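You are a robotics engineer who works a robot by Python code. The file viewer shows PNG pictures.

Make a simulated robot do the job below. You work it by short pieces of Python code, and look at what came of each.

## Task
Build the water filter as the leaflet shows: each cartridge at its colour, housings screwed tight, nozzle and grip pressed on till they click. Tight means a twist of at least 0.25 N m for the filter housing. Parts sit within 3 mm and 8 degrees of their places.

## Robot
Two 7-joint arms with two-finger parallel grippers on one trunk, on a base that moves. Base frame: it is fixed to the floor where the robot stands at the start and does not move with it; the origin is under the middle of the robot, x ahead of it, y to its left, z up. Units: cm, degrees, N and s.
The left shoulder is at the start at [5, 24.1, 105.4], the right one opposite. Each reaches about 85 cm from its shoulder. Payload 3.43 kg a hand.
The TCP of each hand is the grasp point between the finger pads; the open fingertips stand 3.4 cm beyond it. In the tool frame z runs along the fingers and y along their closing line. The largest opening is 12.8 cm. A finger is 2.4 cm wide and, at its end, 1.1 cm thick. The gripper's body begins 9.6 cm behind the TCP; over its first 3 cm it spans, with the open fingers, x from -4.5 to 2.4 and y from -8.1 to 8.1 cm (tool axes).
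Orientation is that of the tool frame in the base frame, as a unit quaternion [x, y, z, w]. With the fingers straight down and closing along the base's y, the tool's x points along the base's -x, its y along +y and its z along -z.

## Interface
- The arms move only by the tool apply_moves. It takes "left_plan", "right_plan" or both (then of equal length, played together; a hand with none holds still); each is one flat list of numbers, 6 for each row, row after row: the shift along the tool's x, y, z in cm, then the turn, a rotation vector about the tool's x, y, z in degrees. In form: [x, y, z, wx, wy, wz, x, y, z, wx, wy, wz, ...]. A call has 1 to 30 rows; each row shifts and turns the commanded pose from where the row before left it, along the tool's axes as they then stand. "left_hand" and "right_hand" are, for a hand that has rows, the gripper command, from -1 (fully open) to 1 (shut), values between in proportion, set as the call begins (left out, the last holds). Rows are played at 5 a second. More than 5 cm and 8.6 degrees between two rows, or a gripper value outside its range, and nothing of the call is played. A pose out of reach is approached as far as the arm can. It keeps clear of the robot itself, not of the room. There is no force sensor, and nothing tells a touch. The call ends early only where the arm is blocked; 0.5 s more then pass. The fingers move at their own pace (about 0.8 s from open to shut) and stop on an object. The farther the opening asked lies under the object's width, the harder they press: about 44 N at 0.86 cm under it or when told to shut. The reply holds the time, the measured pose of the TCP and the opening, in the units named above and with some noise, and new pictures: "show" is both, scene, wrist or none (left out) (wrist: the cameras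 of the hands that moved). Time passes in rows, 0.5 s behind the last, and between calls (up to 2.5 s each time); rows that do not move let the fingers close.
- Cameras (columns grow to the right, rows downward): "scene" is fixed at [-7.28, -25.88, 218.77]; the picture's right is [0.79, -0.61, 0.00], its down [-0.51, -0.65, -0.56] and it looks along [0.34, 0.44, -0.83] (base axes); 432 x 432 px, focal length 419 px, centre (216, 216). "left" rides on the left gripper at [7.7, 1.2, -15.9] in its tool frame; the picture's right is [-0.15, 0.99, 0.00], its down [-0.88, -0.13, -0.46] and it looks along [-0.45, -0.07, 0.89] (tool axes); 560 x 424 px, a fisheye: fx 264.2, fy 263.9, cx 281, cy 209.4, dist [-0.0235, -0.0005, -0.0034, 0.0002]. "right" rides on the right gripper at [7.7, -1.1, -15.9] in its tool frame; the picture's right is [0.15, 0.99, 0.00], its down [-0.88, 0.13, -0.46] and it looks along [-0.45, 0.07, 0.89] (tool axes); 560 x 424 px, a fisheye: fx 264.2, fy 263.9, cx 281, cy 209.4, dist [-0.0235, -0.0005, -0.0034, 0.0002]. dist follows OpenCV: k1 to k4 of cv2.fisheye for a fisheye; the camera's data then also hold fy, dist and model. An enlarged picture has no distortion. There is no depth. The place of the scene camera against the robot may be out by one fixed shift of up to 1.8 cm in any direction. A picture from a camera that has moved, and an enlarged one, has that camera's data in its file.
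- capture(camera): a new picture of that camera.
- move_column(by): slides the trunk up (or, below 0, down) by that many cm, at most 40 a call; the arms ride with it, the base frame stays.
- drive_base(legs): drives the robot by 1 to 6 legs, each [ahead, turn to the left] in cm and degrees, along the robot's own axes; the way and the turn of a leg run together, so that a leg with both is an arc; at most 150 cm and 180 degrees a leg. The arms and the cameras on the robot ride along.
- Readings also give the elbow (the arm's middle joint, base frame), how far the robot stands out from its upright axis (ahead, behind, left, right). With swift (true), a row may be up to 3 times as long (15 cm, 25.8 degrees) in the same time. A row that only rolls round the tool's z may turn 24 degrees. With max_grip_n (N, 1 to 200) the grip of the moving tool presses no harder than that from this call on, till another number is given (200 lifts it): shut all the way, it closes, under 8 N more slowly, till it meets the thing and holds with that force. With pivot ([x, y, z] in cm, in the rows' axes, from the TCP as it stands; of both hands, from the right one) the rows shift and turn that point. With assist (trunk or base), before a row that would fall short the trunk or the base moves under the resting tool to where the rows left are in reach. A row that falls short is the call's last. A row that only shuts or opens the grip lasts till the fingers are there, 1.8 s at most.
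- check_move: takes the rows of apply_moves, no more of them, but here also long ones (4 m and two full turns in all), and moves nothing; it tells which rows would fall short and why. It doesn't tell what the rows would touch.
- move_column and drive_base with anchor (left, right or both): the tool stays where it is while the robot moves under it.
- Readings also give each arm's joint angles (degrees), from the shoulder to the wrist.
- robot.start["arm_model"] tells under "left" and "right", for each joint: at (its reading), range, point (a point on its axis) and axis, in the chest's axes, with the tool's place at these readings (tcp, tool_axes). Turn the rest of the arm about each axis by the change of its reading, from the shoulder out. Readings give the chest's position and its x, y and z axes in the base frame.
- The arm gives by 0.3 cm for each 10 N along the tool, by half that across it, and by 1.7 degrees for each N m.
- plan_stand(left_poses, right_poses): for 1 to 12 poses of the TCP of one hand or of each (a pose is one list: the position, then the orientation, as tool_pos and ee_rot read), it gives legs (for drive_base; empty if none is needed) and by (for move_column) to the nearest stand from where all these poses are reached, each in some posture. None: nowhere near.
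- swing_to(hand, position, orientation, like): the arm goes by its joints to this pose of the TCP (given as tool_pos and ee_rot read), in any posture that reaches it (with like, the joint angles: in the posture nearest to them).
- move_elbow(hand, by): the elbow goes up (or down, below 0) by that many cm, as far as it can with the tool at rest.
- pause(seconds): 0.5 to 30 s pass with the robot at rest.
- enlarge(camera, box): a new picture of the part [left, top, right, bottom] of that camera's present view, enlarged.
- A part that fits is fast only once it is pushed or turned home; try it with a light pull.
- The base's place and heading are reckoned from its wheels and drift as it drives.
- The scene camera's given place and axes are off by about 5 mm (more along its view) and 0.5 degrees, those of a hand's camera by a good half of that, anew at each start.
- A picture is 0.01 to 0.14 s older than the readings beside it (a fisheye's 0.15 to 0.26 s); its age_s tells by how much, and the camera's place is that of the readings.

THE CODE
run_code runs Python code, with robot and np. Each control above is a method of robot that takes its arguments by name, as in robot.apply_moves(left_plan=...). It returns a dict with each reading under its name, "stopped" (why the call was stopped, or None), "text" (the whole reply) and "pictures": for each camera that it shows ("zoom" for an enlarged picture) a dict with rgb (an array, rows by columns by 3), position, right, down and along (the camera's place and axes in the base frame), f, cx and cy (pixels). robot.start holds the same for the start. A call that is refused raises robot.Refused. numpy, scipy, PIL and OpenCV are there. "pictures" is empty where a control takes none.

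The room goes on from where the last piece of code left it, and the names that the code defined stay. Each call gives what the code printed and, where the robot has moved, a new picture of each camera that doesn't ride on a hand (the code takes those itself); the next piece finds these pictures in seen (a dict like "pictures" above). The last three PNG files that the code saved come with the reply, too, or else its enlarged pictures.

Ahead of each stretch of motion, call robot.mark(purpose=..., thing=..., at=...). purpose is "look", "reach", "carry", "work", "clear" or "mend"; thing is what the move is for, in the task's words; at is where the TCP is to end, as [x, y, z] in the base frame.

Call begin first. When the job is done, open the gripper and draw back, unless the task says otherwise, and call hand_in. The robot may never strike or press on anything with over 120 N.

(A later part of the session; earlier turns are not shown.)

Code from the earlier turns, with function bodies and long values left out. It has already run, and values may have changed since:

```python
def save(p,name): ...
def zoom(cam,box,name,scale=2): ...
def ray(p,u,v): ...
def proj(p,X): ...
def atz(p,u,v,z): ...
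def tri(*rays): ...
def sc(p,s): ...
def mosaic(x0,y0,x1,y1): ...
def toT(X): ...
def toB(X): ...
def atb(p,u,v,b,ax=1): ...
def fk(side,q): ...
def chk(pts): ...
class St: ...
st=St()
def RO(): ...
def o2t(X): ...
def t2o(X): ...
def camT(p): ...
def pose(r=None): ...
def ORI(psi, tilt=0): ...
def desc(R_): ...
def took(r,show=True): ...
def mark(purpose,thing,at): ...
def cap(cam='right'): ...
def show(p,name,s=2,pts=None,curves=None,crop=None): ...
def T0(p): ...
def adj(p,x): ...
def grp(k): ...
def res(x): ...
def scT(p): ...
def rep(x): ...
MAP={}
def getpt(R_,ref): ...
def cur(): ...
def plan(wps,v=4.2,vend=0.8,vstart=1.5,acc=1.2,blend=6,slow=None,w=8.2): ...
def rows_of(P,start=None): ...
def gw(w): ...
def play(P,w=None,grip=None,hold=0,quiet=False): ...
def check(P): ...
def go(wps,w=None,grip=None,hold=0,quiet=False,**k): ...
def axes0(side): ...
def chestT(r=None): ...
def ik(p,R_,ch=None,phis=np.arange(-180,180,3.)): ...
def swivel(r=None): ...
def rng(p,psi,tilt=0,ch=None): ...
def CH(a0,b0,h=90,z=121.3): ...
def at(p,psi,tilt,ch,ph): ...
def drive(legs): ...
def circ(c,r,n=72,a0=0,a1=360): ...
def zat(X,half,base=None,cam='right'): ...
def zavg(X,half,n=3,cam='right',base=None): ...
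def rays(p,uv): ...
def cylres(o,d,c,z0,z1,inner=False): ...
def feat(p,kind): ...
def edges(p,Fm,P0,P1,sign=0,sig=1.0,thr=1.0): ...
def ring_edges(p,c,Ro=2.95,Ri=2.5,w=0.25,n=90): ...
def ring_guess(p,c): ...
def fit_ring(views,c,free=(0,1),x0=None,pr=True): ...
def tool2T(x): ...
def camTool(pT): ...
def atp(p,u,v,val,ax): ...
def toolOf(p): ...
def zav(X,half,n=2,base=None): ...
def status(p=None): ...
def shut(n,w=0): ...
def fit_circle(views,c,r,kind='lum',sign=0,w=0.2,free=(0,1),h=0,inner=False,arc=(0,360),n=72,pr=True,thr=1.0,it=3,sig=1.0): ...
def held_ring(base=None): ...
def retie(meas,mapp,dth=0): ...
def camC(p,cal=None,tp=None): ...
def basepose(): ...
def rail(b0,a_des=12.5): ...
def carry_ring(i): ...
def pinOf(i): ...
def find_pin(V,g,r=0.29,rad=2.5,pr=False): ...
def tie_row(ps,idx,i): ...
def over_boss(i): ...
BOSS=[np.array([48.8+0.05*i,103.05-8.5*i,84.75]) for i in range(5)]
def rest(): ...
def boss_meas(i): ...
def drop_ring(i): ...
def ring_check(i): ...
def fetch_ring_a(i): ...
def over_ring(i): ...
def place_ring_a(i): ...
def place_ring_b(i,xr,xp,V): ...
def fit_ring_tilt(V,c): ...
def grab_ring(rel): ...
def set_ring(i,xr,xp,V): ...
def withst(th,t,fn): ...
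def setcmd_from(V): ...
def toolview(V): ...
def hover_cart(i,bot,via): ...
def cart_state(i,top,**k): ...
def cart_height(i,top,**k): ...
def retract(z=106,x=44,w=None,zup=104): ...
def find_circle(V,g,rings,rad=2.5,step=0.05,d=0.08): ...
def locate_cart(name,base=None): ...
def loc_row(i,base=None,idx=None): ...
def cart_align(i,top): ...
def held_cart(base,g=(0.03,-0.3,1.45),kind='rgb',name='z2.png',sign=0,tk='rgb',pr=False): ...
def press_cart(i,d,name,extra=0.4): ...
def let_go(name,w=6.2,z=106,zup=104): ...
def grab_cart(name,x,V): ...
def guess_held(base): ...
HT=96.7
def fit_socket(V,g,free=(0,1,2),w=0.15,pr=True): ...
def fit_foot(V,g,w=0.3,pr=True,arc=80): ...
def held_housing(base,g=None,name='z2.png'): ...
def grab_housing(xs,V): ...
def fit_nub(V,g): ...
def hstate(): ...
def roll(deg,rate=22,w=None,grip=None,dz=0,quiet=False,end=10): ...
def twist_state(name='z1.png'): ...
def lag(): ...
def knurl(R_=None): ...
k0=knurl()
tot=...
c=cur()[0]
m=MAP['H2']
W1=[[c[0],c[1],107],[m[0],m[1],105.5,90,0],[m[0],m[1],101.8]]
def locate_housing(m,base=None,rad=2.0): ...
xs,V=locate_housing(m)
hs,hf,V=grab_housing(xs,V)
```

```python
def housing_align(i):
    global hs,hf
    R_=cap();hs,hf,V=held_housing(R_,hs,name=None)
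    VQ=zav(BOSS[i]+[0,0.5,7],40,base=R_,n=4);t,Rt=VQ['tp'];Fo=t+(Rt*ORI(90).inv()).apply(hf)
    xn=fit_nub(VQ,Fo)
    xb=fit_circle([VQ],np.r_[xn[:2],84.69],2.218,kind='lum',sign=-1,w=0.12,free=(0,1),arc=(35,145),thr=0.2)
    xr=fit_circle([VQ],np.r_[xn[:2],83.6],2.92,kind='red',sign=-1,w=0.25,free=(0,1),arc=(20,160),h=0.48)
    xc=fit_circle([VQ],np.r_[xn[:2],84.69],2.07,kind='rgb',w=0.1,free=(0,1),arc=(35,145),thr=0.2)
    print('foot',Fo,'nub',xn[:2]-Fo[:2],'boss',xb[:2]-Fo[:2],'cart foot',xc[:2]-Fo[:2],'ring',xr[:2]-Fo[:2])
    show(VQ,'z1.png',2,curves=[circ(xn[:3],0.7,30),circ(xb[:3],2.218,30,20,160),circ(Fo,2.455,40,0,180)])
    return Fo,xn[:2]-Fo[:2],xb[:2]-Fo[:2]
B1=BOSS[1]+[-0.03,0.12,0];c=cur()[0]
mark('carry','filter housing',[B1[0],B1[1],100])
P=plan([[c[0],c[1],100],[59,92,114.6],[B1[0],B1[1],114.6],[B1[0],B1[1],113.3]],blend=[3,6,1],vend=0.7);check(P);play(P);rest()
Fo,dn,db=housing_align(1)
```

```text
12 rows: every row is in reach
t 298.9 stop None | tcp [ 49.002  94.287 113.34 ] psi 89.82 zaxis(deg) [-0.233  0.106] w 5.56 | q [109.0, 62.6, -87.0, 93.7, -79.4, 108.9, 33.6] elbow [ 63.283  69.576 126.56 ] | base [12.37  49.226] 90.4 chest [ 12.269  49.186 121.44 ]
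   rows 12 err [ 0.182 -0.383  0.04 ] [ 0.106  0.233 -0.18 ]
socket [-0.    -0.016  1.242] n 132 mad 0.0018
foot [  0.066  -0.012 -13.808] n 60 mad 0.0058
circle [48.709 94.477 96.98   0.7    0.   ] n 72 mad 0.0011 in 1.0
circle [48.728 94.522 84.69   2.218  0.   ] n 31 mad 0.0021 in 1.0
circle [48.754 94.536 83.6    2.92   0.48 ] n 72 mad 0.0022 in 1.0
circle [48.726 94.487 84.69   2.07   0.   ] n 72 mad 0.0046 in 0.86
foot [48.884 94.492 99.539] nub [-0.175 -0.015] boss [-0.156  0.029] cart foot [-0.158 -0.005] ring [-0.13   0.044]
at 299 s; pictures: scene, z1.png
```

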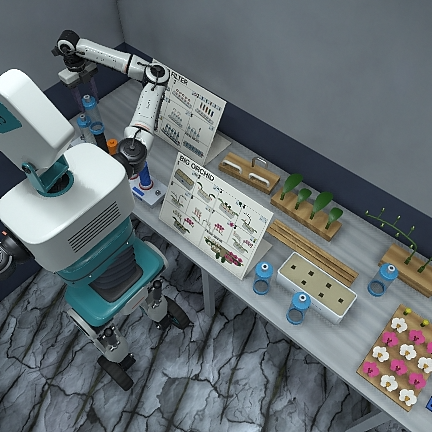

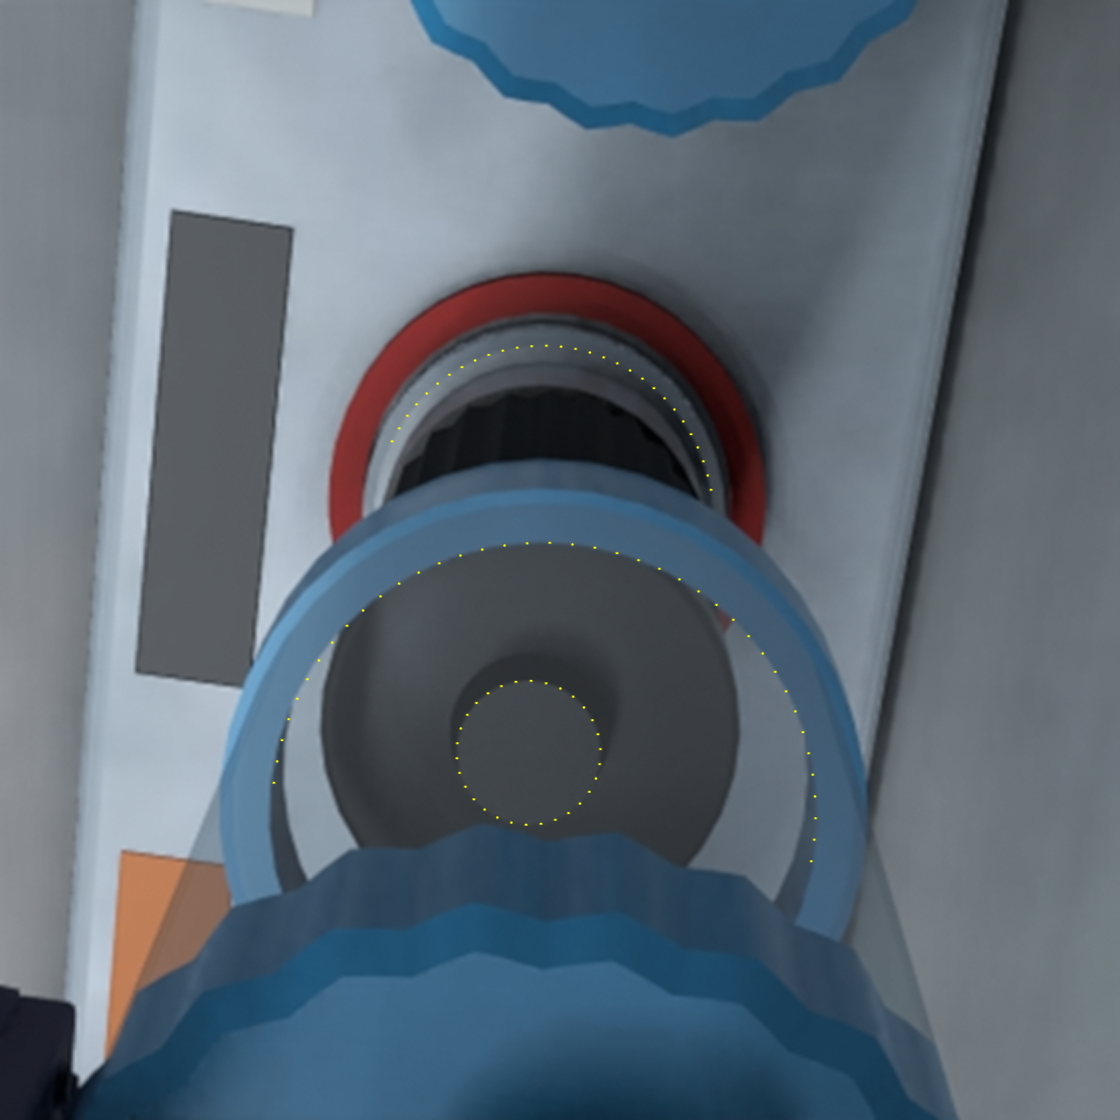

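```python
def seat_housing(Fo,dn,db):
    global hs,hf
    c=cur()[0];d=(dn+2*db)/3;dz=84.08+1.55-Fo[2];mark('work','filter housing',c+[d[0],d[1],dz-0.6])
    go([c+[d[0],d[1],-0.8],c+[d[0],d[1],dz]],v=2.4,vend=0.4,vstart=0.6,acc=0.5,blend=0.4,slow=0.8);rest()
    h0=hs.copy();R_=cap();status(R_);hs2,hf2,V=held_housing(R_,hs);t,Rt=V['tp']
    fb=(t[2]+pose()[0][2])/2+hs2[2]-16.6;print('slip',hs2-h0,hf2-hf,'foot bottom',fb);return fb
fb=seat_housing(Fo,dn,db)
```

```text
t 301.8 stop None | tcp [48.71  94.309 99.58 ] psi 89.82 zaxis(deg) [-0.161  0.017] w 5.56 | q [94.9, 66.8, -93.4, 100.7, -87.7, 90.7, 34.3] elbow [ 64.098  68.605 122.58 ] | base [12.37  49.226] 90.4 chest [ 12.312  49.34  121.57 ]
   rows 11 err [ 0.053 -0.376  0.189] [ 0.017  0.161 -0.18 ]
camtool [48.685 94.449 99.612] -cmd [ 0.027 -0.236  0.221] [-0.047  0.214 -0.269]  read-cmd [ 0.053 -0.376  0.189] [ 0.017  0.161 -0.18 ]
socket [ 0.004 -0.023  1.238] n 132 mad 0.002
foot [  0.046   0.013 -13.812] n 59 mad 0.0058
slip [ 0.004 -0.007 -0.004] [-0.019  0.024 -0.004] foot bottom 84.23409900282081
at 302 s; pictures: scene, z2.png
```

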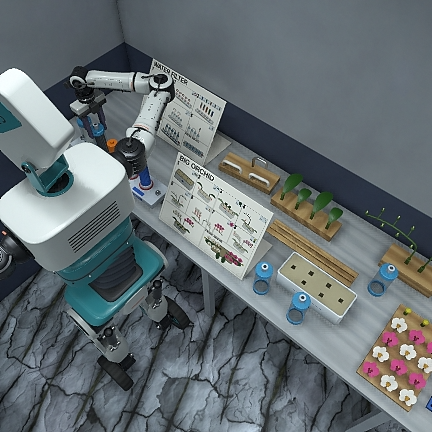

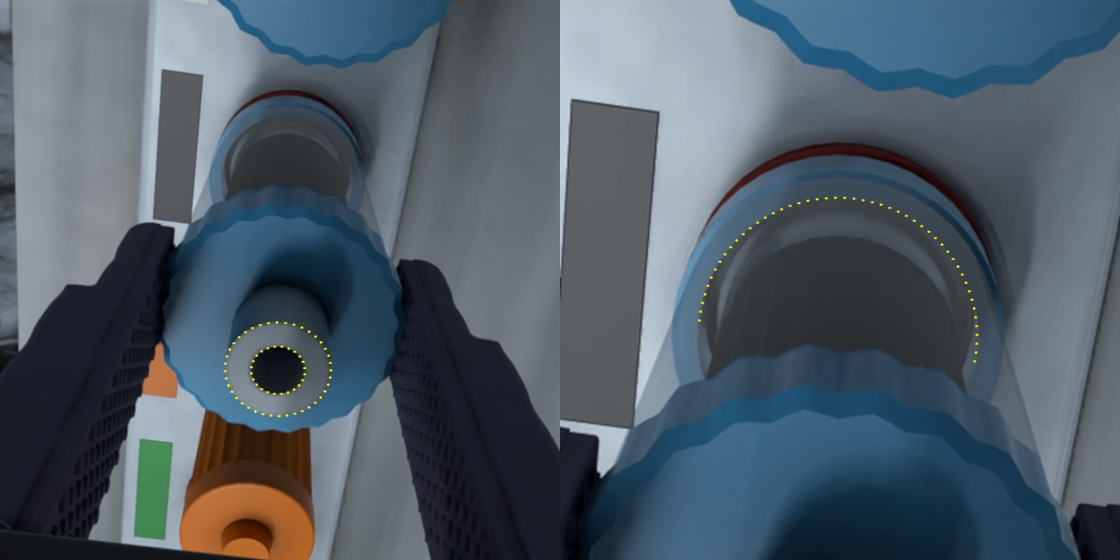

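```python
def q7(): return st.r['right_joint angles'][6]
def height():
    R_=cap();hs2,hf2,V=held_housing(R_,hs,name='z2.png');t,Rt=V['tp'];return (t[2]+pose()[0][2])/2+hs2[2]-16.6
def screw(goal=1125,tot=0,first=True):
    while True:
        if not first:
            back=min(q7()+167,max(goal-tot+25,120))
            play([(cur()[0],cur()[1],st.psi)],w=7.1,quiet=True);roll(-back,w=7.1,end=14,quiet=True);play([(cur()[0],cur()[1],st.psi)],w=0,grip=16,quiet=True)
        k0=knurl()[0];A=min(167-q7(),goal-tot);last=(A==goal-tot)
        roll(A,w=0,grip=16,dz=0.05 if first else (0.2 if A>200 else 0.1),quiet=True,end=5 if last else 10);tot+=A;first=False
        l=lag();k=(knurl()[0]-k0+7.5)%15-7.5;h=height();print('== total',round(tot),'lag %.2f slip %.1f foot %.2f q7 %.0f'%(l,k,h,q7()))
        if l>0.6 or last: return tot,l
tot,l=screw()
```

```text
rows 9 err [ 0.033 -0.228  0.019] [ 0.204 -0.105 -0.078]
socket [ 0.006 -0.01   1.26 ] n 132 mad 0.0031
foot [  0.048   0.016 -13.79 ] n 60 mad 0.0058
== total 133 lag -0.04 slip -0.1 foot 84.07 q7 167
   rows 17 err [ 0.055 -0.223  0.039] [-0.087  0.074  0.001]
   rows 18 err [ 0.049 -0.201  0.019] [0.004 0.256 0.022]
socket [0.018 0.073 1.372] n 132 mad 0.0041
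foot [ -0.002   0.168 -13.678] n 60 mad 0.0057
== total 467 lag -0.06 slip -0.0 foot 83.90 q7 167
   rows 17 err [ 0.333 -0.119  0.009] [-0.101  0.236  0.101]
   rows 18 err [ 0.082 -0.239 -0.061] [-0.049  0.154 -0.089]
socket [0.018 0.056 1.356] n 132 mad 0.0037
foot [ -0.011   0.091 -13.694] n 60 mad 0.0043
== total 801 lag -0.13 slip 0.2 foot 83.66 q7 167
   rows 17 err [ 0.117 -0.267 -0.051] [-0.027  0.323  0.157]
   rows 18 err [ 0.022 -0.185 -0.151] [-0.     0.     0.566]
socket [0.012 0.119 1.369] n 132 mad 0.0026
foot [  0.008   0.173 -13.681] n 60 mad 0.0052
== total 1125 lag 0.60 slip 0.3 foot 83.36 q7 156
at 337 s; pictures: scene, z2.png
```

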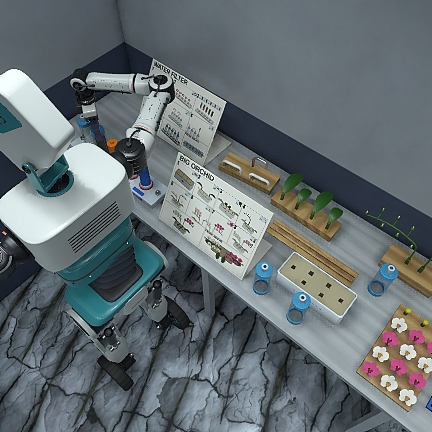

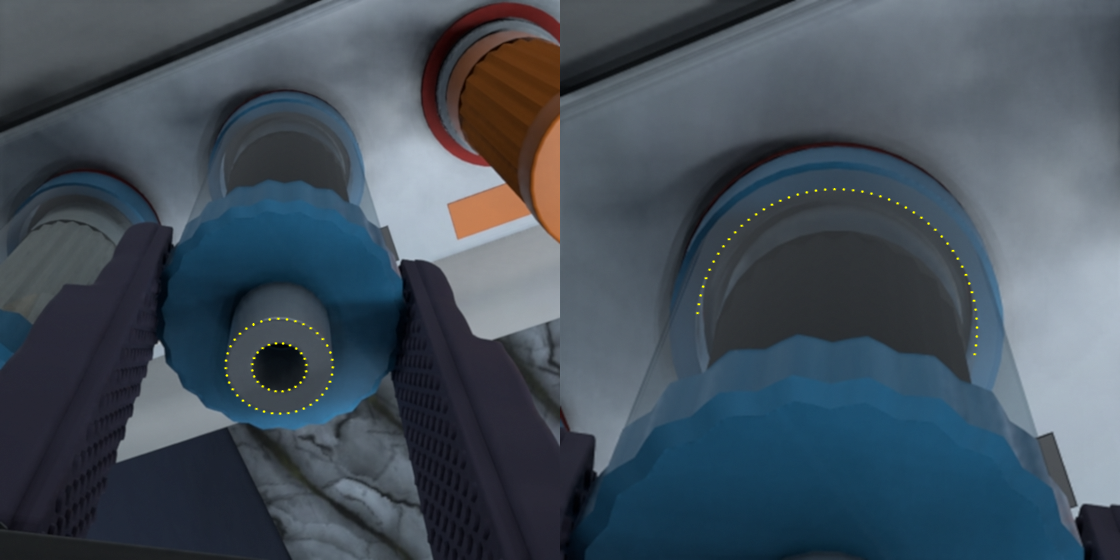

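```python
k0=knurl()[0];roll(10,rate=5,end=4);print('lag',lag(),'slip',(knurl()[0]-k0)%15,height())
```

```text
t 338.4 stop None | tcp [48.674 94.521 98.58 ] psi -41.94 zaxis(deg) [ 0. -0.] w 5.64 | q [93.5, 66.7, -92.9, 100.9, -88.6, 90.0, 166.2] elbow [ 63.911  68.542 122.21 ] | base [12.37  49.226] 90.4 chest [ 12.321  49.236 121.53 ]
   rows 3 err [ 0.016 -0.164 -0.161] [-0.     0.     0.356]
socket [0.015 0.08  1.39 ] n 132 mad 0.0035
foot [  0.013   0.112 -13.66 ] n 60 mad 0.0047
lag 0.38717576144409344 slip 11.23 83.41948217173243
at 338 s; pictures: scene, z2.png
```

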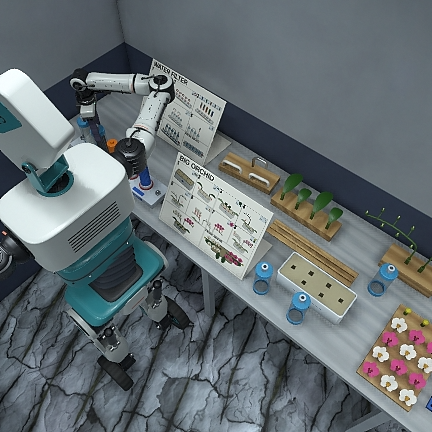

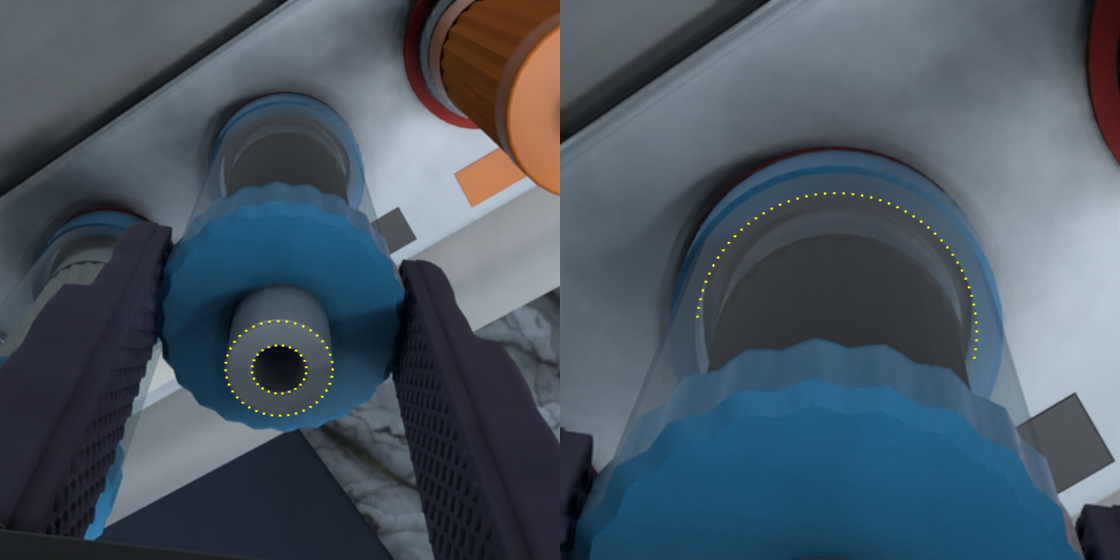

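```python
k0=knurl()[0];play([(cur()[0],cur()[1],st.psi)],w=0,grip=30,quiet=True);l0=lag();roll(1.3,rate=1,end=1);print('lag',l0,lag(),'slip',(knurl()[0]-k0+7.5)%15-7.5)
```

```text
t 340.2 stop None | tcp [48.666 94.533 98.58 ] psi -42.64 zaxis(deg) [ 0. -0.] w 5.61 | q [93.5, 66.7, -92.9, 101.0, -88.6, 90.1, 167.2] elbow [ 63.911  68.542 122.21 ] | base [12.37  49.226] 90.4 chest [ 12.335  49.254 121.52 ]
   rows 2 err [ 0.008 -0.152 -0.161] [-0.     0.     0.963]
lag 0.2853121549918779 0.9668883019110044 slip 2.380000000000001
at 340 s; pictures: scene, 844_zoom.png, 850_zoom.png
```

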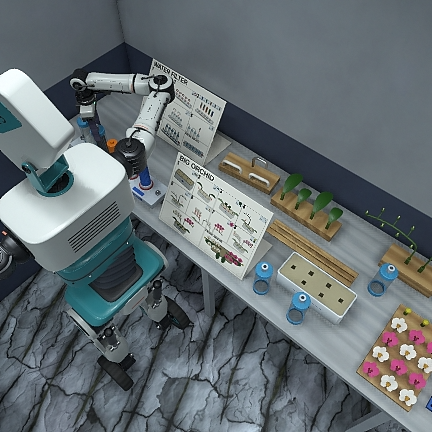

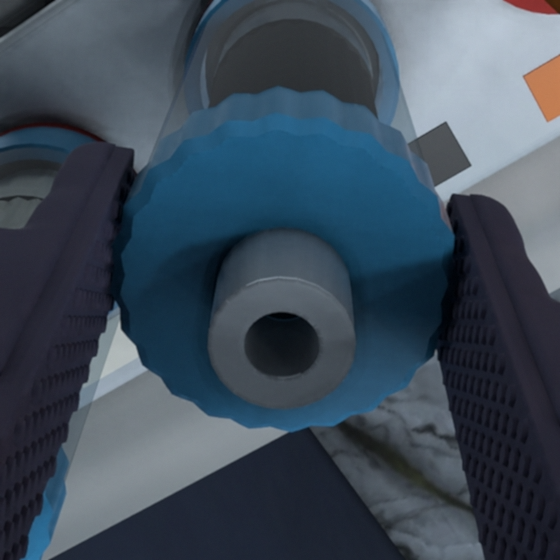

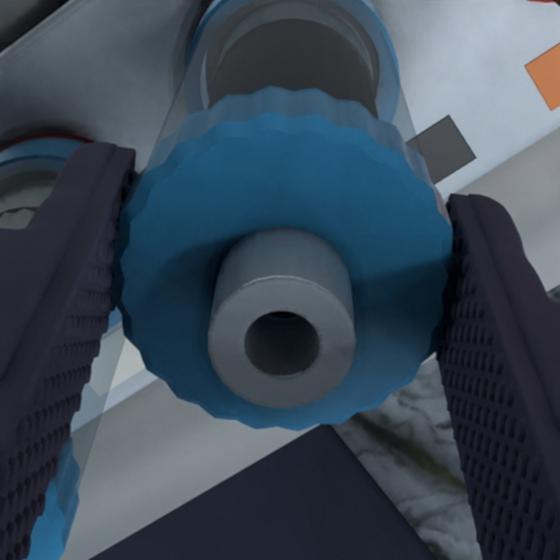

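```python
def leave_housing(a_to=44,z=106.5,x=44):
    a,b,h=basepose();c=cur()[0];mark('clear','filter housing',[a_to,b+x,z]);shut(None,w=7.2)
    f=st.psi+(90-st.psi)*0.6
    P=plan([[c[0],c[1],z-1,f,0],[a_to,b+x,z,90,0]],blend=1.5,vend=2.0,vstart=2.5);check(P);play(P)
leave_housing()
m=MAP['H3'];mark('reach','filter housing',[m[0],m[1],95.6]);rail(m[1]-44);rest()
R_=cap();show(camC(R_),'z1.png',2,pts=[m]);xs,V=locate_housing(m,R_)
```

```text
t 341.4 stop None | tcp [48.688 94.538 98.59 ] psi -43.72 zaxis(deg) [ 0.101 -0.054] w 7.22 | q [93.4, 66.7, -92.9, 100.8, -88.6, 90.1, 168.1] elbow [ 63.833  68.753 122.16 ] | base [12.37  49.226] 90.4 chest [ 12.319  49.227 121.53 ]
   rows 1 err [ 0.03  -0.146 -0.151] [-0.053 -0.101 -0.123]
18 rows: every row is in reach
t 345.6 stop None | tcp [ 44.001  93.033 106.51 ] psi 89.73 zaxis(deg) [-0.178 -0.144] w 7.22 | q [99.9, 62.7, -87.2, 105.0, -82.3, 99.9, 43.6] elbow [ 62.744  70.263 124.61 ] | base [12.37  49.226] 90.4 chest [ 12.275  49.215 121.81 ]
   rows 18 err [ 0.001 -0.221  0.01 ] [-0.144  0.178 -0.269]
drive -87.3 0
t 350.2 stop None | tcp [ 43.949   4.845 106.41 ] psi 89.57 zaxis(deg) [-0.179 -0.143] w 7.22 | q [99.9, 62.8, -87.2, 105.1, -82.3, 99.9, 43.6] elbow [ 62.762 -17.694 124.48 ] | base [ 11.593 -38.429] 90.3 chest [ 12.073 -38.624 121.79 ]
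socket [44.161  5.916 96.596] n 132 mad 0.0026
at 351 s; pictures: scene, z1.png, z3.png
```

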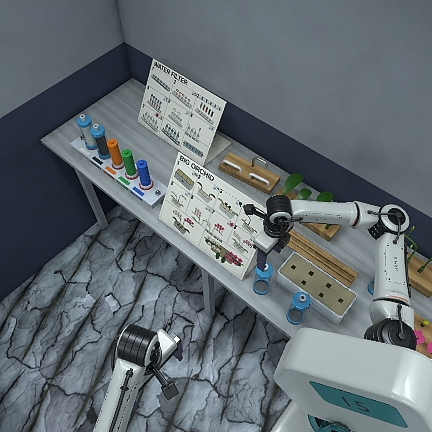

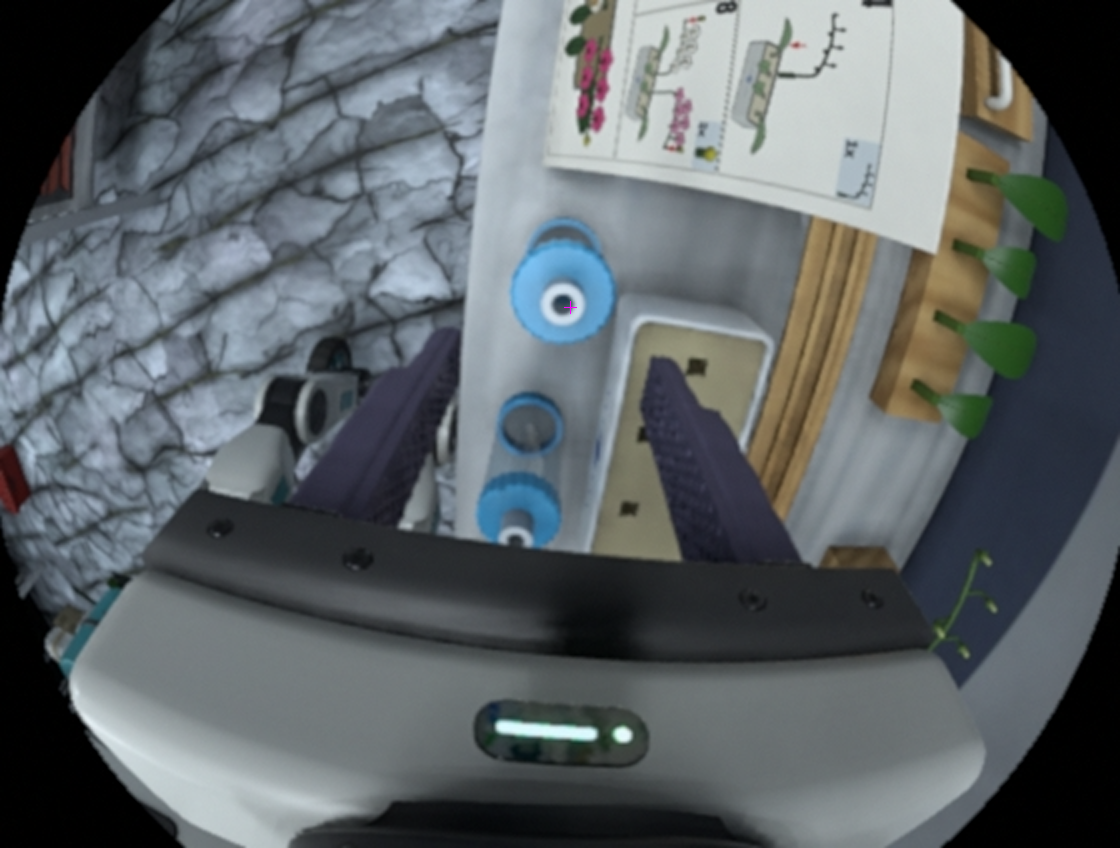

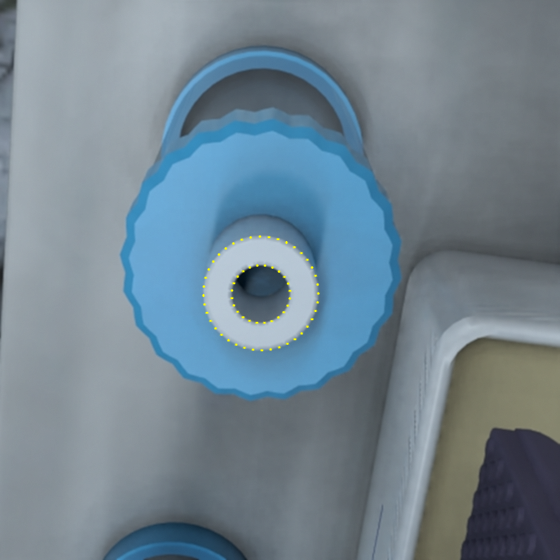

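```python
def grab_housing(xs,V):
    t,Rt=V['tp'];c=cur()[0];rel=xs-t;print('rel',rel);tg=c+[rel[0],rel[1],rel[2]-1.1]
    P=plan([[tg[0],tg[1],min(c[2]-1,tg[2]+7.5),90,0],list(tg)],v=3.5,vend=0.7,blend=2.5);check(P);play(P,w=7.6,quiet=True);shut(40)
    return held_housing(cap())
def tie_at(xs,V,m):
    setcmd_from(V);retie(xs,m);V=camC(V);return np.r_[m[:2],xs[2]],V
assert abs(xs[2]-96.6)<0.4
xs,V=tie_at(xs,V,m);hs,hf,V=grab_housing(xs,V)
def carry_housing(i):
    mark('carry','filter housing',[BOSS[i][0],BOSS[i][1],100]);c=cur()[0];a,b,h=basepose()
    P=plan([[c[0],c[1],106],[44,b+44,114.8]],blend=6,vend=1.5);check(P);play(P);rail(BOSS[i][1]-45);rest()
    R_=cap();show(camC(R_),'z1.png',2,pts=[np.r_[b_[:2],96.98] for b_ in BOSS]);return R_
R_=carry_housing(2)
```

```text
rel [ 0.251  0.96  -9.955]
5 rows: every row is in reach
t 353.9 stop None | tcp [44.611  5.959 95.46 ] psi 90.05 zaxis(deg) [-0.233  0.106] w 5.6 | q [87.4, 62.5, -91.7, 104.1, -92.0, 86.3, 41.7] elbow [ 63.151 -17.861 121.33 ] | base [ 11.96  -38.459] 90.3 chest [ 12.436 -38.672 121.79 ]
   rows 1 err [0.066 0.117 0.03 ] [0.106 0.233 0.053]
socket [-0.002 -0.144  1.186] n 132 mad 0.003
foot [  0.051  -0.124 -13.864] n 60 mad 0.004
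7 rows: every row is in reach
t 355.8 stop None | tcp [ 44.11    5.432 114.87 ] psi 90.05 zaxis(deg) [-0.25  -0.055] w 5.6 | q [109.9, 57.8, -85.7, 97.3, -76.0, 109.3, 42.4] elbow [ 61.6   -16.651 127.83 ] | base [ 11.96  -38.459] 90.3 chest [ 12.475 -38.875 121.65 ]
   rows 7 err [0.11  0.104 0.07 ] [-0.055  0.25   0.053]
drive 79.9 0
t 360.2 stop None | tcp [ 43.523  85.781 114.79 ] psi 90.05 zaxis(deg) [-0.233  0.106] w 5.6 | q [109.9, 57.8, -85.6, 97.3, -76.0, 109.3, 42.4] elbow [ 60.829  63.942 127.64 ] | base [11.969 41.712] 90.2 chest [ 11.967  41.559 121.75 ]
at 361 s; pictures: scene, z2.png, z1.png
```

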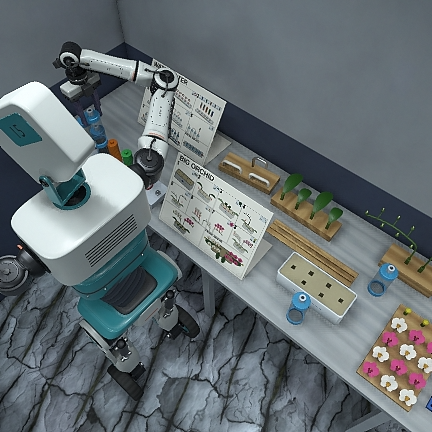

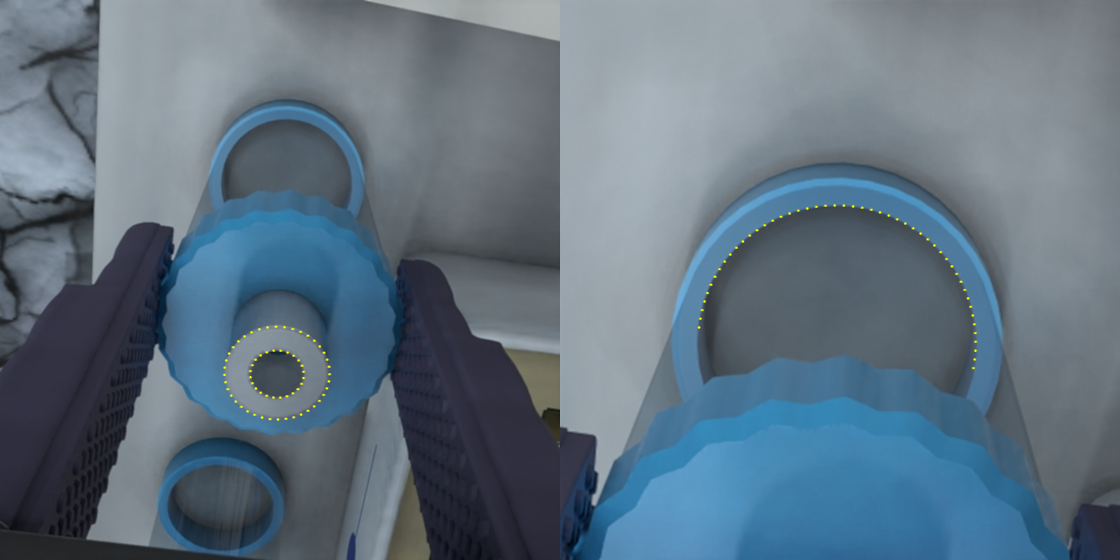

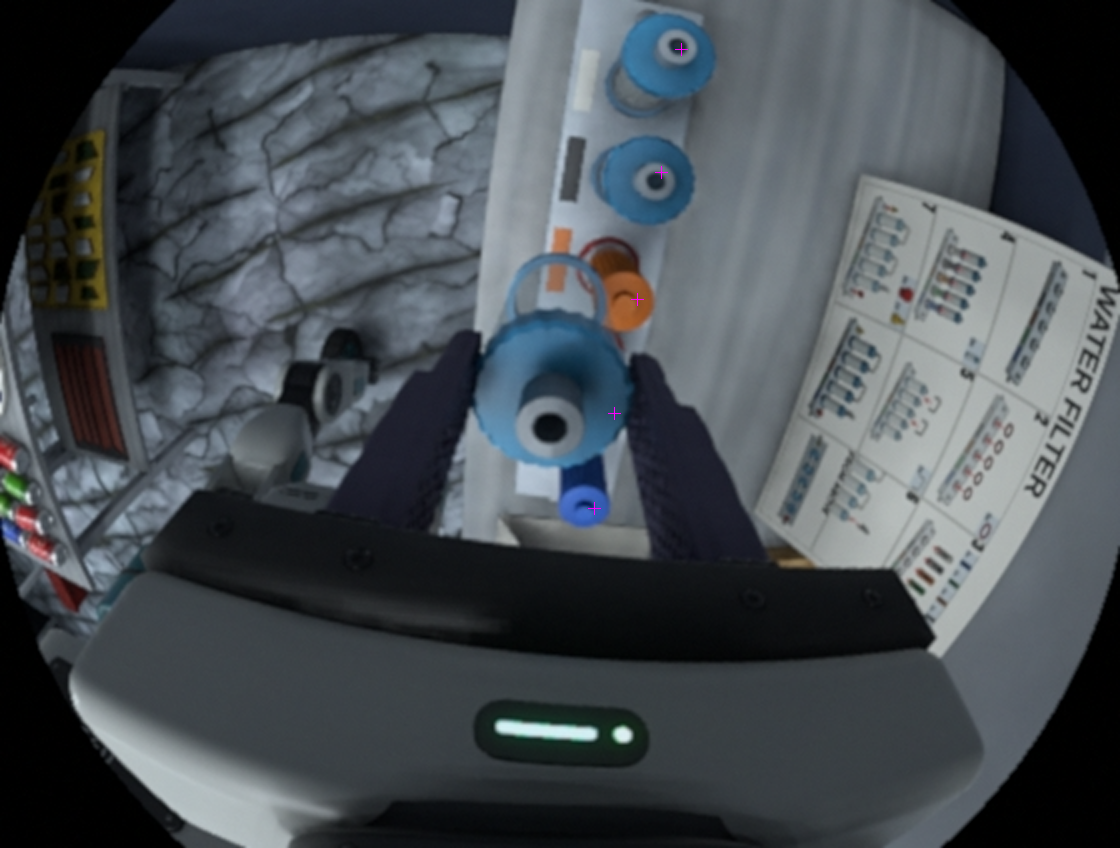

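```python
SZ=100.1
def find_socket(m,base,rad=1.5,half=30):
    V=zav([m[0],m[1],SZ],half,base=base,n=2)
    g=find_circle(V,[m[0],m[1],SZ],[(0,0.56,(0,340)),(0,1.1,(0,340))],rad=rad,step=0.04,d=0.05);return fit_socket(V,g),V
def tie_sockets(i,base):
    s1,V=find_socket(BOSS[i-1],base);s0,V=find_socket(BOSS[i-2],base)
    assert abs(s0[2]-SZ)<0.5 and abs(s1[2]-SZ)<0.5
    s1=fit_socket(find_socket(BOSS[i-1],base)[1],np.r_[s1[:2],SZ],free=(0,1),w=0.2,pr=False)
    s0=fit_socket(V,np.r_[s0[:2],SZ],free=(0,1),w=0.2,pr=False)
    d=s0-s1;dth=np.degrees(np.arctan2(d[1],d[0])-np.arctan2(8.5,-0.05));print('spacing',np.linalg.norm(d[:2]),'dth',dth,'off',s1[:2]-BOSS[i-1][:2])
    setcmd_from(V);retie(s1,BOSS[i-1],dth*0.7)
def hover_housing(i):
    B=BOSS[i]-np.r_[hf[:2],0];P=plan([[B[0],B[1],114.6,90,0],[B[0],B[1],113.3]],blend=1,vend=0.7);check(P);play(P);rest()
    return housing_align(i)
tie_sockets(2,R_);Fo,dn,db=hover_housing(2)
```

```text
socket [48.146 93.878 99.96 ] n 132 mad 0.0024
socket [ 48.086 102.41   99.889] n 132 mad 0.0028
socket [48.146 93.878 99.965] n 132 mad 0.0022
spacing 8.467131808359131 dth 0.14127301594160108 off [-0.731 -0.673]
3 rows: every row is in reach
t 361.9 stop None | tcp [ 48.79   86.169 113.49 ] psi 89.88 zaxis(deg) [ 0.233 -0.107] w 5.6 | q [112.1, 63.6, -90.8, 97.1, -77.8, 107.7, 35.2] elbow [ 63.578  61.519 127.76 ] | base [12.609 42.489] 90.1 chest [ 12.611  42.407 121.7  ]
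   rows 3 err [-0.059 -0.005  0.19 ] [-0.106 -0.233 -0.118]
socket [ 0.003 -0.185  1.113] n 132 mad 0.0023
foot [  0.051  -0.135 -13.937] n 60 mad 0.0057
circle [49.019 86.051 96.98   0.7    0.   ] n 72 mad 0.0009 in 1.0
circle [48.988 86.233 84.69   2.218  0.   ] n 72 mad 0.0117 in 0.97
circle [49.012 85.906 83.6    2.92   0.48 ] n 72 mad 0.0018 in 1.0
circle [49.023 86.05  84.69   2.07   0.   ] n 72 mad 0.0035 in 0.96
foot [49.073 85.995 99.386] nub [-0.054  0.056] boss [-0.085  0.238] cart foot [-0.05   0.055] ring [-0.06  -0.089]
at 362 s; pictures: scene, z1.png
```

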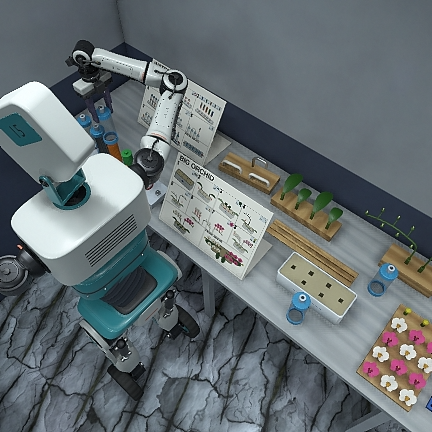

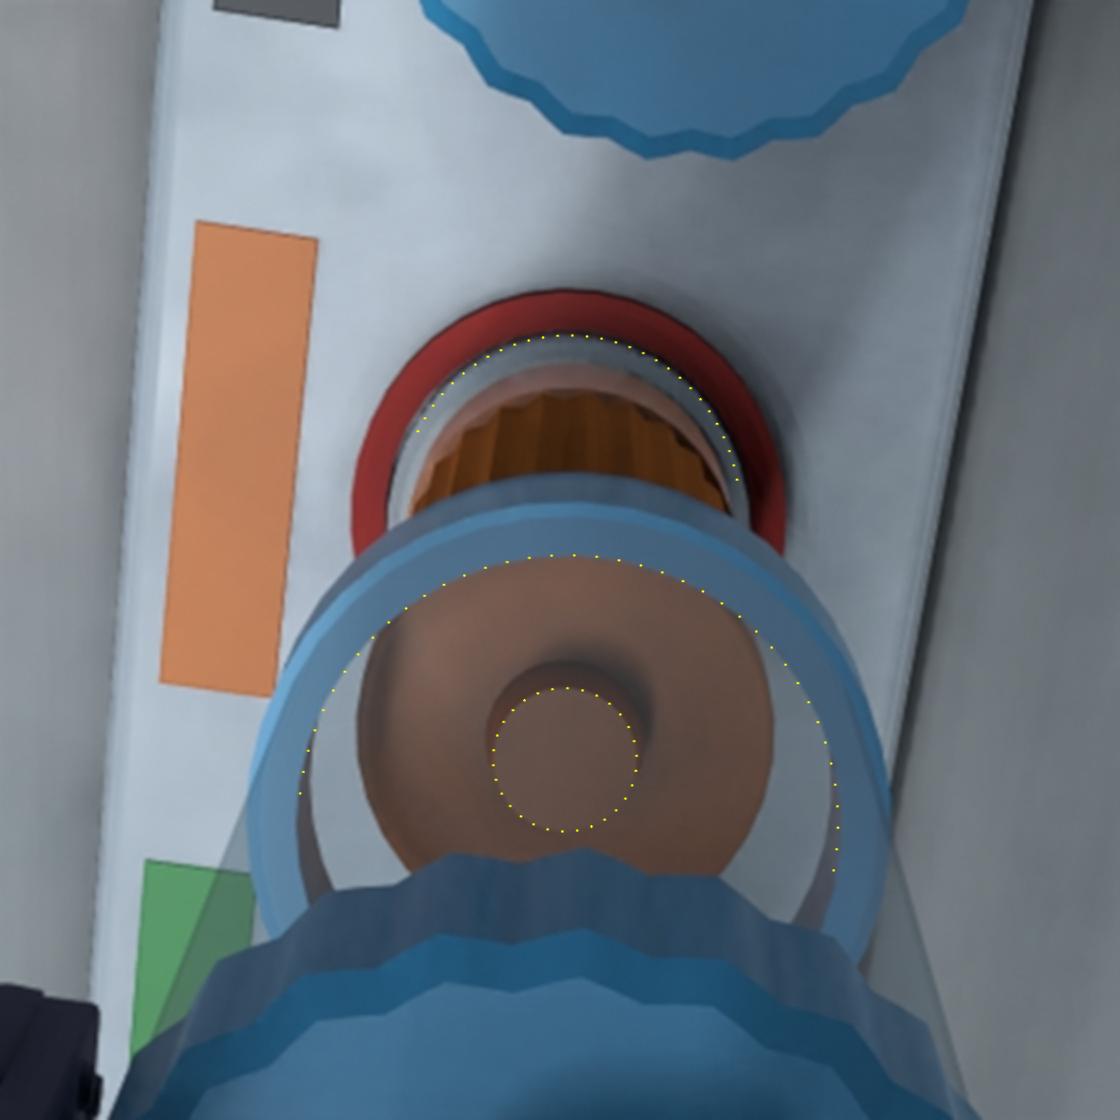

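```python
fb=seat_housing(Fo,dn,dn)
```

```text
t 364.8 stop None | tcp [48.925 86.273 99.74 ] psi 89.79 zaxis(deg) [ 0.233 -0.107] w 5.62 | q [96.8, 68.0, -95.6, 104.1, -87.5, 90.4, 36.0] elbow [ 64.788  60.962 123.39 ] | base [12.618 42.487] 90.1 chest [ 12.644  42.369 121.7  ]
   rows 11 err [0.129 0.043 0.196] [-0.106 -0.233 -0.207]
camtool [48.907 86.271 99.636] -cmd [0.111 0.041 0.092] [-0.057 -0.42  -0.176]  read-cmd [0.12  0.045 0.196] [-0.106 -0.233 -0.207]
socket [ 0.027 -0.193  1.104] n 132 mad 0.0019
foot [ -0.047  -0.126 -13.946] n 60 mad 0.006
slip [ 0.024 -0.008 -0.01 ] [-0.098  0.009 -0.01 ] foot bottom 84.1917967284331
at 365 s; pictures: scene, z2.png
```

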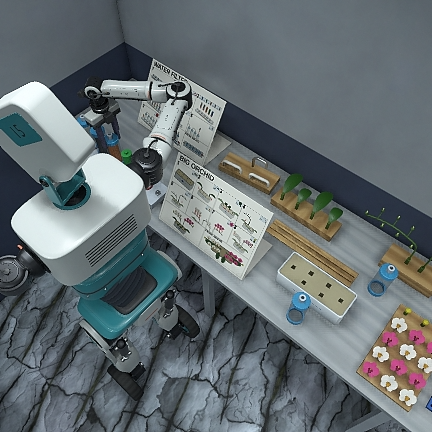

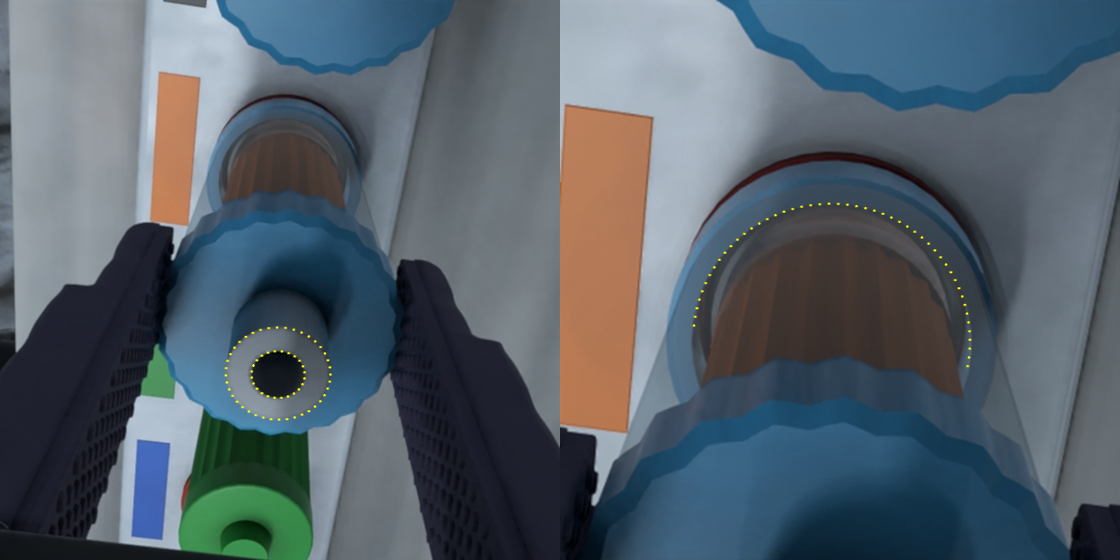

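```python
import inspect
names=['mark','pose','cur','basepose','ORI','plan','check','play','go','shut','rest','drive','rail','retract','let_go','retie','roll','q7','lag','knurl','height','screw','leave_housing','locate_housing','tie_at','grab_housing','carry_housing','tie_sockets','hover_housing','seat_housing','held_housing']
names=['mark','pose','cur','basepose','took','ORI','plan','rows_of','gw','setcmd_from','ik','rng','cap','camC','toolOf','status','zav','zoom','scT','sc','show','proj','ray','rays','atz','atp','tri']
names=['circ','edges','feat','cylres','fit_circle','find_circle','toolview','find_pin','fit_socket','fit_foot','find_socket','housing_align']
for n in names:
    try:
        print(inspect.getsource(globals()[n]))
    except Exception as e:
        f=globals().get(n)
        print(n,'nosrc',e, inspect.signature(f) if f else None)
print(st.r['text'][:1500]); print(hs,hf,cur()[0],pose()[0],st.psi,basepose())
```

```text
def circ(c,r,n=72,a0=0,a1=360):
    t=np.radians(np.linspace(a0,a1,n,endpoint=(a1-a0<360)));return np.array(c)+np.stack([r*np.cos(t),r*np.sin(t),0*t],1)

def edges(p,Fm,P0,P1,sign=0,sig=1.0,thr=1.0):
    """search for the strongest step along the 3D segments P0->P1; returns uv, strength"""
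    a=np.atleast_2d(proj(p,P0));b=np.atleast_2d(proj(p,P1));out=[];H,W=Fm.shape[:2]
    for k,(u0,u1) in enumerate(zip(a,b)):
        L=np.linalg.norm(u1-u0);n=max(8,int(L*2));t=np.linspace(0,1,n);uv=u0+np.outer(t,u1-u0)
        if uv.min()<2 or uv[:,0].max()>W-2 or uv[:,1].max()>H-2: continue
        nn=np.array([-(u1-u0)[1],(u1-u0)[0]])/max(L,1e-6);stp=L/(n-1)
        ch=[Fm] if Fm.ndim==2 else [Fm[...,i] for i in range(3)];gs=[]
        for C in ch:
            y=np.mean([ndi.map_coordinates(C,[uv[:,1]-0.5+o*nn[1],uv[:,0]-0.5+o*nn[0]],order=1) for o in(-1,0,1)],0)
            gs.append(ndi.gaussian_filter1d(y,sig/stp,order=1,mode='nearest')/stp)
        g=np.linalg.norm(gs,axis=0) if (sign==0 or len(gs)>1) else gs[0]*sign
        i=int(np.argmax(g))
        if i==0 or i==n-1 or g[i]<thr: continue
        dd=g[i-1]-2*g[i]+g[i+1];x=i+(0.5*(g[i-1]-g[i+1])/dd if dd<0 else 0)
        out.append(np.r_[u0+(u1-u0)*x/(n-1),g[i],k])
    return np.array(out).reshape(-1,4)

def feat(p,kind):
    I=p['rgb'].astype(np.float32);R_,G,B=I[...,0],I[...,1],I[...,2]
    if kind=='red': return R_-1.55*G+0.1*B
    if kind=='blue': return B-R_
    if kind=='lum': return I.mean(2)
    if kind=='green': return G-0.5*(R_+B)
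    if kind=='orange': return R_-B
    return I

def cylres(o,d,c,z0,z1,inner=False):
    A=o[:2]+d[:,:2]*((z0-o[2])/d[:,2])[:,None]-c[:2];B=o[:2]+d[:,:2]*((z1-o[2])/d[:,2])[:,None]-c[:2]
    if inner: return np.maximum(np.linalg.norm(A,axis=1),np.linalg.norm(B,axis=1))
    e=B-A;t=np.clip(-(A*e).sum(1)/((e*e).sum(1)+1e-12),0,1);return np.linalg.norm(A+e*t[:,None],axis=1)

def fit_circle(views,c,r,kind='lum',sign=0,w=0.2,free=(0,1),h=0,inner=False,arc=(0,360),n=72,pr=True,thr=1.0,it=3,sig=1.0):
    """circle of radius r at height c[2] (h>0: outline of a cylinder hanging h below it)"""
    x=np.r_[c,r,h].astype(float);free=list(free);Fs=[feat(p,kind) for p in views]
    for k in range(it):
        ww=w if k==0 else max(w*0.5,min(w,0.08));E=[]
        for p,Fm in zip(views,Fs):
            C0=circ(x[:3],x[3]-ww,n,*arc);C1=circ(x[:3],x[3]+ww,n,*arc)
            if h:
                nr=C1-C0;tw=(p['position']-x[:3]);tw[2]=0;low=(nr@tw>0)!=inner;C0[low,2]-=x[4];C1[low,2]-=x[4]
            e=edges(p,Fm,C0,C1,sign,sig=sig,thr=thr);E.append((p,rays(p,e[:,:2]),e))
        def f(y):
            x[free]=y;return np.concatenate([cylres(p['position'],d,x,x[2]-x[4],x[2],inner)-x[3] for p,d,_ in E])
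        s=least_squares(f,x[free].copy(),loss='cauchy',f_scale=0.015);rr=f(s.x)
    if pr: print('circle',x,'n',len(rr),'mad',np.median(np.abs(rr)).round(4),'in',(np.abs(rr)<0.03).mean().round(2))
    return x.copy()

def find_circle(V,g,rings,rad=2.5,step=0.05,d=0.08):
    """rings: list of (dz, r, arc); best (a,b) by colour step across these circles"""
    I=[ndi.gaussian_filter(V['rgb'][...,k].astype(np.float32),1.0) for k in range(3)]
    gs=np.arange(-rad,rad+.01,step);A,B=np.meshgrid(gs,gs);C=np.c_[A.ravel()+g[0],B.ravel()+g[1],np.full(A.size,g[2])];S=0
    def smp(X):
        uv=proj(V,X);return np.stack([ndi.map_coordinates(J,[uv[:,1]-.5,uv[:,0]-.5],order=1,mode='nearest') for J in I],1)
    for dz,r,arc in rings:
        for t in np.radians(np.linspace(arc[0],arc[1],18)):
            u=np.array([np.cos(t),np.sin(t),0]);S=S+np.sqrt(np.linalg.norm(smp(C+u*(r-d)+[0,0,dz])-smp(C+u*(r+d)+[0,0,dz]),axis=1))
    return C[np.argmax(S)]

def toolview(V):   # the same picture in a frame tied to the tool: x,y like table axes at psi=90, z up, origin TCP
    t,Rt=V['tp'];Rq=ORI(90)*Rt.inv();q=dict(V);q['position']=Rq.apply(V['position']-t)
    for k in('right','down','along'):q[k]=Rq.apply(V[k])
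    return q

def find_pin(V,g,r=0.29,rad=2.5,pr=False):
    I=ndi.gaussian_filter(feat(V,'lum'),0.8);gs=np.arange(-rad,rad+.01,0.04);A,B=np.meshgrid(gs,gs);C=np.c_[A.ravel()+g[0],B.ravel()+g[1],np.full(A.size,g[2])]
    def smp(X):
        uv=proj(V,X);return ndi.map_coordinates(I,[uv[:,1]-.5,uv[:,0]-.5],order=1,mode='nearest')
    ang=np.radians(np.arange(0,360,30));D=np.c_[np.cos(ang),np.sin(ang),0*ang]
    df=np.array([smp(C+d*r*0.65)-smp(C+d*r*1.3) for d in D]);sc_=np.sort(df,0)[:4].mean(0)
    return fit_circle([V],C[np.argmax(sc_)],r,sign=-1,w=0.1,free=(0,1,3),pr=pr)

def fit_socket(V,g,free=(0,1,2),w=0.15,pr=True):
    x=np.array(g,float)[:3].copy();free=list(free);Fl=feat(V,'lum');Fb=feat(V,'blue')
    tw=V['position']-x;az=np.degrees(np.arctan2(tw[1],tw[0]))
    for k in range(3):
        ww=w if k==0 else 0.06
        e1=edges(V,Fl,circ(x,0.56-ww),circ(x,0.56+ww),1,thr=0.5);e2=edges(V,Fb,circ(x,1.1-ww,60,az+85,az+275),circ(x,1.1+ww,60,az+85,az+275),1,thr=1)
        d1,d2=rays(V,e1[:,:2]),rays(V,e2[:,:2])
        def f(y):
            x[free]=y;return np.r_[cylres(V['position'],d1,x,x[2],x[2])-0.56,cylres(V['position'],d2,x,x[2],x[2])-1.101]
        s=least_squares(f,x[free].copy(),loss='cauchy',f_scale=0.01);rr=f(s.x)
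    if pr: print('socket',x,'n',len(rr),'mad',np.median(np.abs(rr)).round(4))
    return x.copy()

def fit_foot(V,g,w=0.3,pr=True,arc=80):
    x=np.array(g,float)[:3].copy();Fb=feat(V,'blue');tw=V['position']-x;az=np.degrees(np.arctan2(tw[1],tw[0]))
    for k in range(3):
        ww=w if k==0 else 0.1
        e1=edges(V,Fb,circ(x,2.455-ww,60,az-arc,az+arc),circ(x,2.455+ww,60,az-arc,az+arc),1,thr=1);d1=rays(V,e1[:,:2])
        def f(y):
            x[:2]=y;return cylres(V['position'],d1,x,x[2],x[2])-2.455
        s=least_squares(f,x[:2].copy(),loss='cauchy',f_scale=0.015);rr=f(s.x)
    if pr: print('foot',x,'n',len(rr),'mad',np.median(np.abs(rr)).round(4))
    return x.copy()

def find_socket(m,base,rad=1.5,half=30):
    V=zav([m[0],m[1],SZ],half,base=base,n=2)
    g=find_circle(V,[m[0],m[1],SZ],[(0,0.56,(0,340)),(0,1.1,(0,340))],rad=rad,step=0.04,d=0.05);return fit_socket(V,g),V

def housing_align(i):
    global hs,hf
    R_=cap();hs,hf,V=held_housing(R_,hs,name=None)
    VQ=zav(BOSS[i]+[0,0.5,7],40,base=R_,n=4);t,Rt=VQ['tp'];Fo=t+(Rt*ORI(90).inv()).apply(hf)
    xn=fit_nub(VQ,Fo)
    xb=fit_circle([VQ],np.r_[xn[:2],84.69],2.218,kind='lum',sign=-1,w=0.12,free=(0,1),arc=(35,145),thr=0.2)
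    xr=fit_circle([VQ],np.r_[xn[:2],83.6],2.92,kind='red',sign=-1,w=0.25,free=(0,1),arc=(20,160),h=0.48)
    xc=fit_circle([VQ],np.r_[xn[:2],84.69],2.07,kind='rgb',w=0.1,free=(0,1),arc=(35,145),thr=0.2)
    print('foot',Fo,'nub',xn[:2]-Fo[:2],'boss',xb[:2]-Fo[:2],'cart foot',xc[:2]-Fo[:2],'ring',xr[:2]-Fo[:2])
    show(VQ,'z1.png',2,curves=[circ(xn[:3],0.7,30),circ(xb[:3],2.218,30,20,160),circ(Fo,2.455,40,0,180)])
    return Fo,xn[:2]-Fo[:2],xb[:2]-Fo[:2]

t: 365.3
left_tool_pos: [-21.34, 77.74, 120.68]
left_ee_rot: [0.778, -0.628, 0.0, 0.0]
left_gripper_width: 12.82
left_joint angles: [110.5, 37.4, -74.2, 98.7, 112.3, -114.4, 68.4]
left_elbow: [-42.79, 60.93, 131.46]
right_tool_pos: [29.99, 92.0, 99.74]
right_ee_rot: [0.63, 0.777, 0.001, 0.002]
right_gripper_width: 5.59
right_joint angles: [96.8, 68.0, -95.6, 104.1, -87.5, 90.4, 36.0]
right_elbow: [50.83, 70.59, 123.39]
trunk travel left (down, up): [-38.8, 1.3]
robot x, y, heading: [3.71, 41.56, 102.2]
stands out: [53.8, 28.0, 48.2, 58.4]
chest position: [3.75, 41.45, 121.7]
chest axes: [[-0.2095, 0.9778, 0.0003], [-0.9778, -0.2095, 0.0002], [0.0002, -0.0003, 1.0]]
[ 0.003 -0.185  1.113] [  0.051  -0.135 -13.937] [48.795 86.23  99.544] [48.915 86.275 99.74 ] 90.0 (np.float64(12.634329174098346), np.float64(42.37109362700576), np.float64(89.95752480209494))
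at 365 s; pictures: none, as the robot has not moved
```

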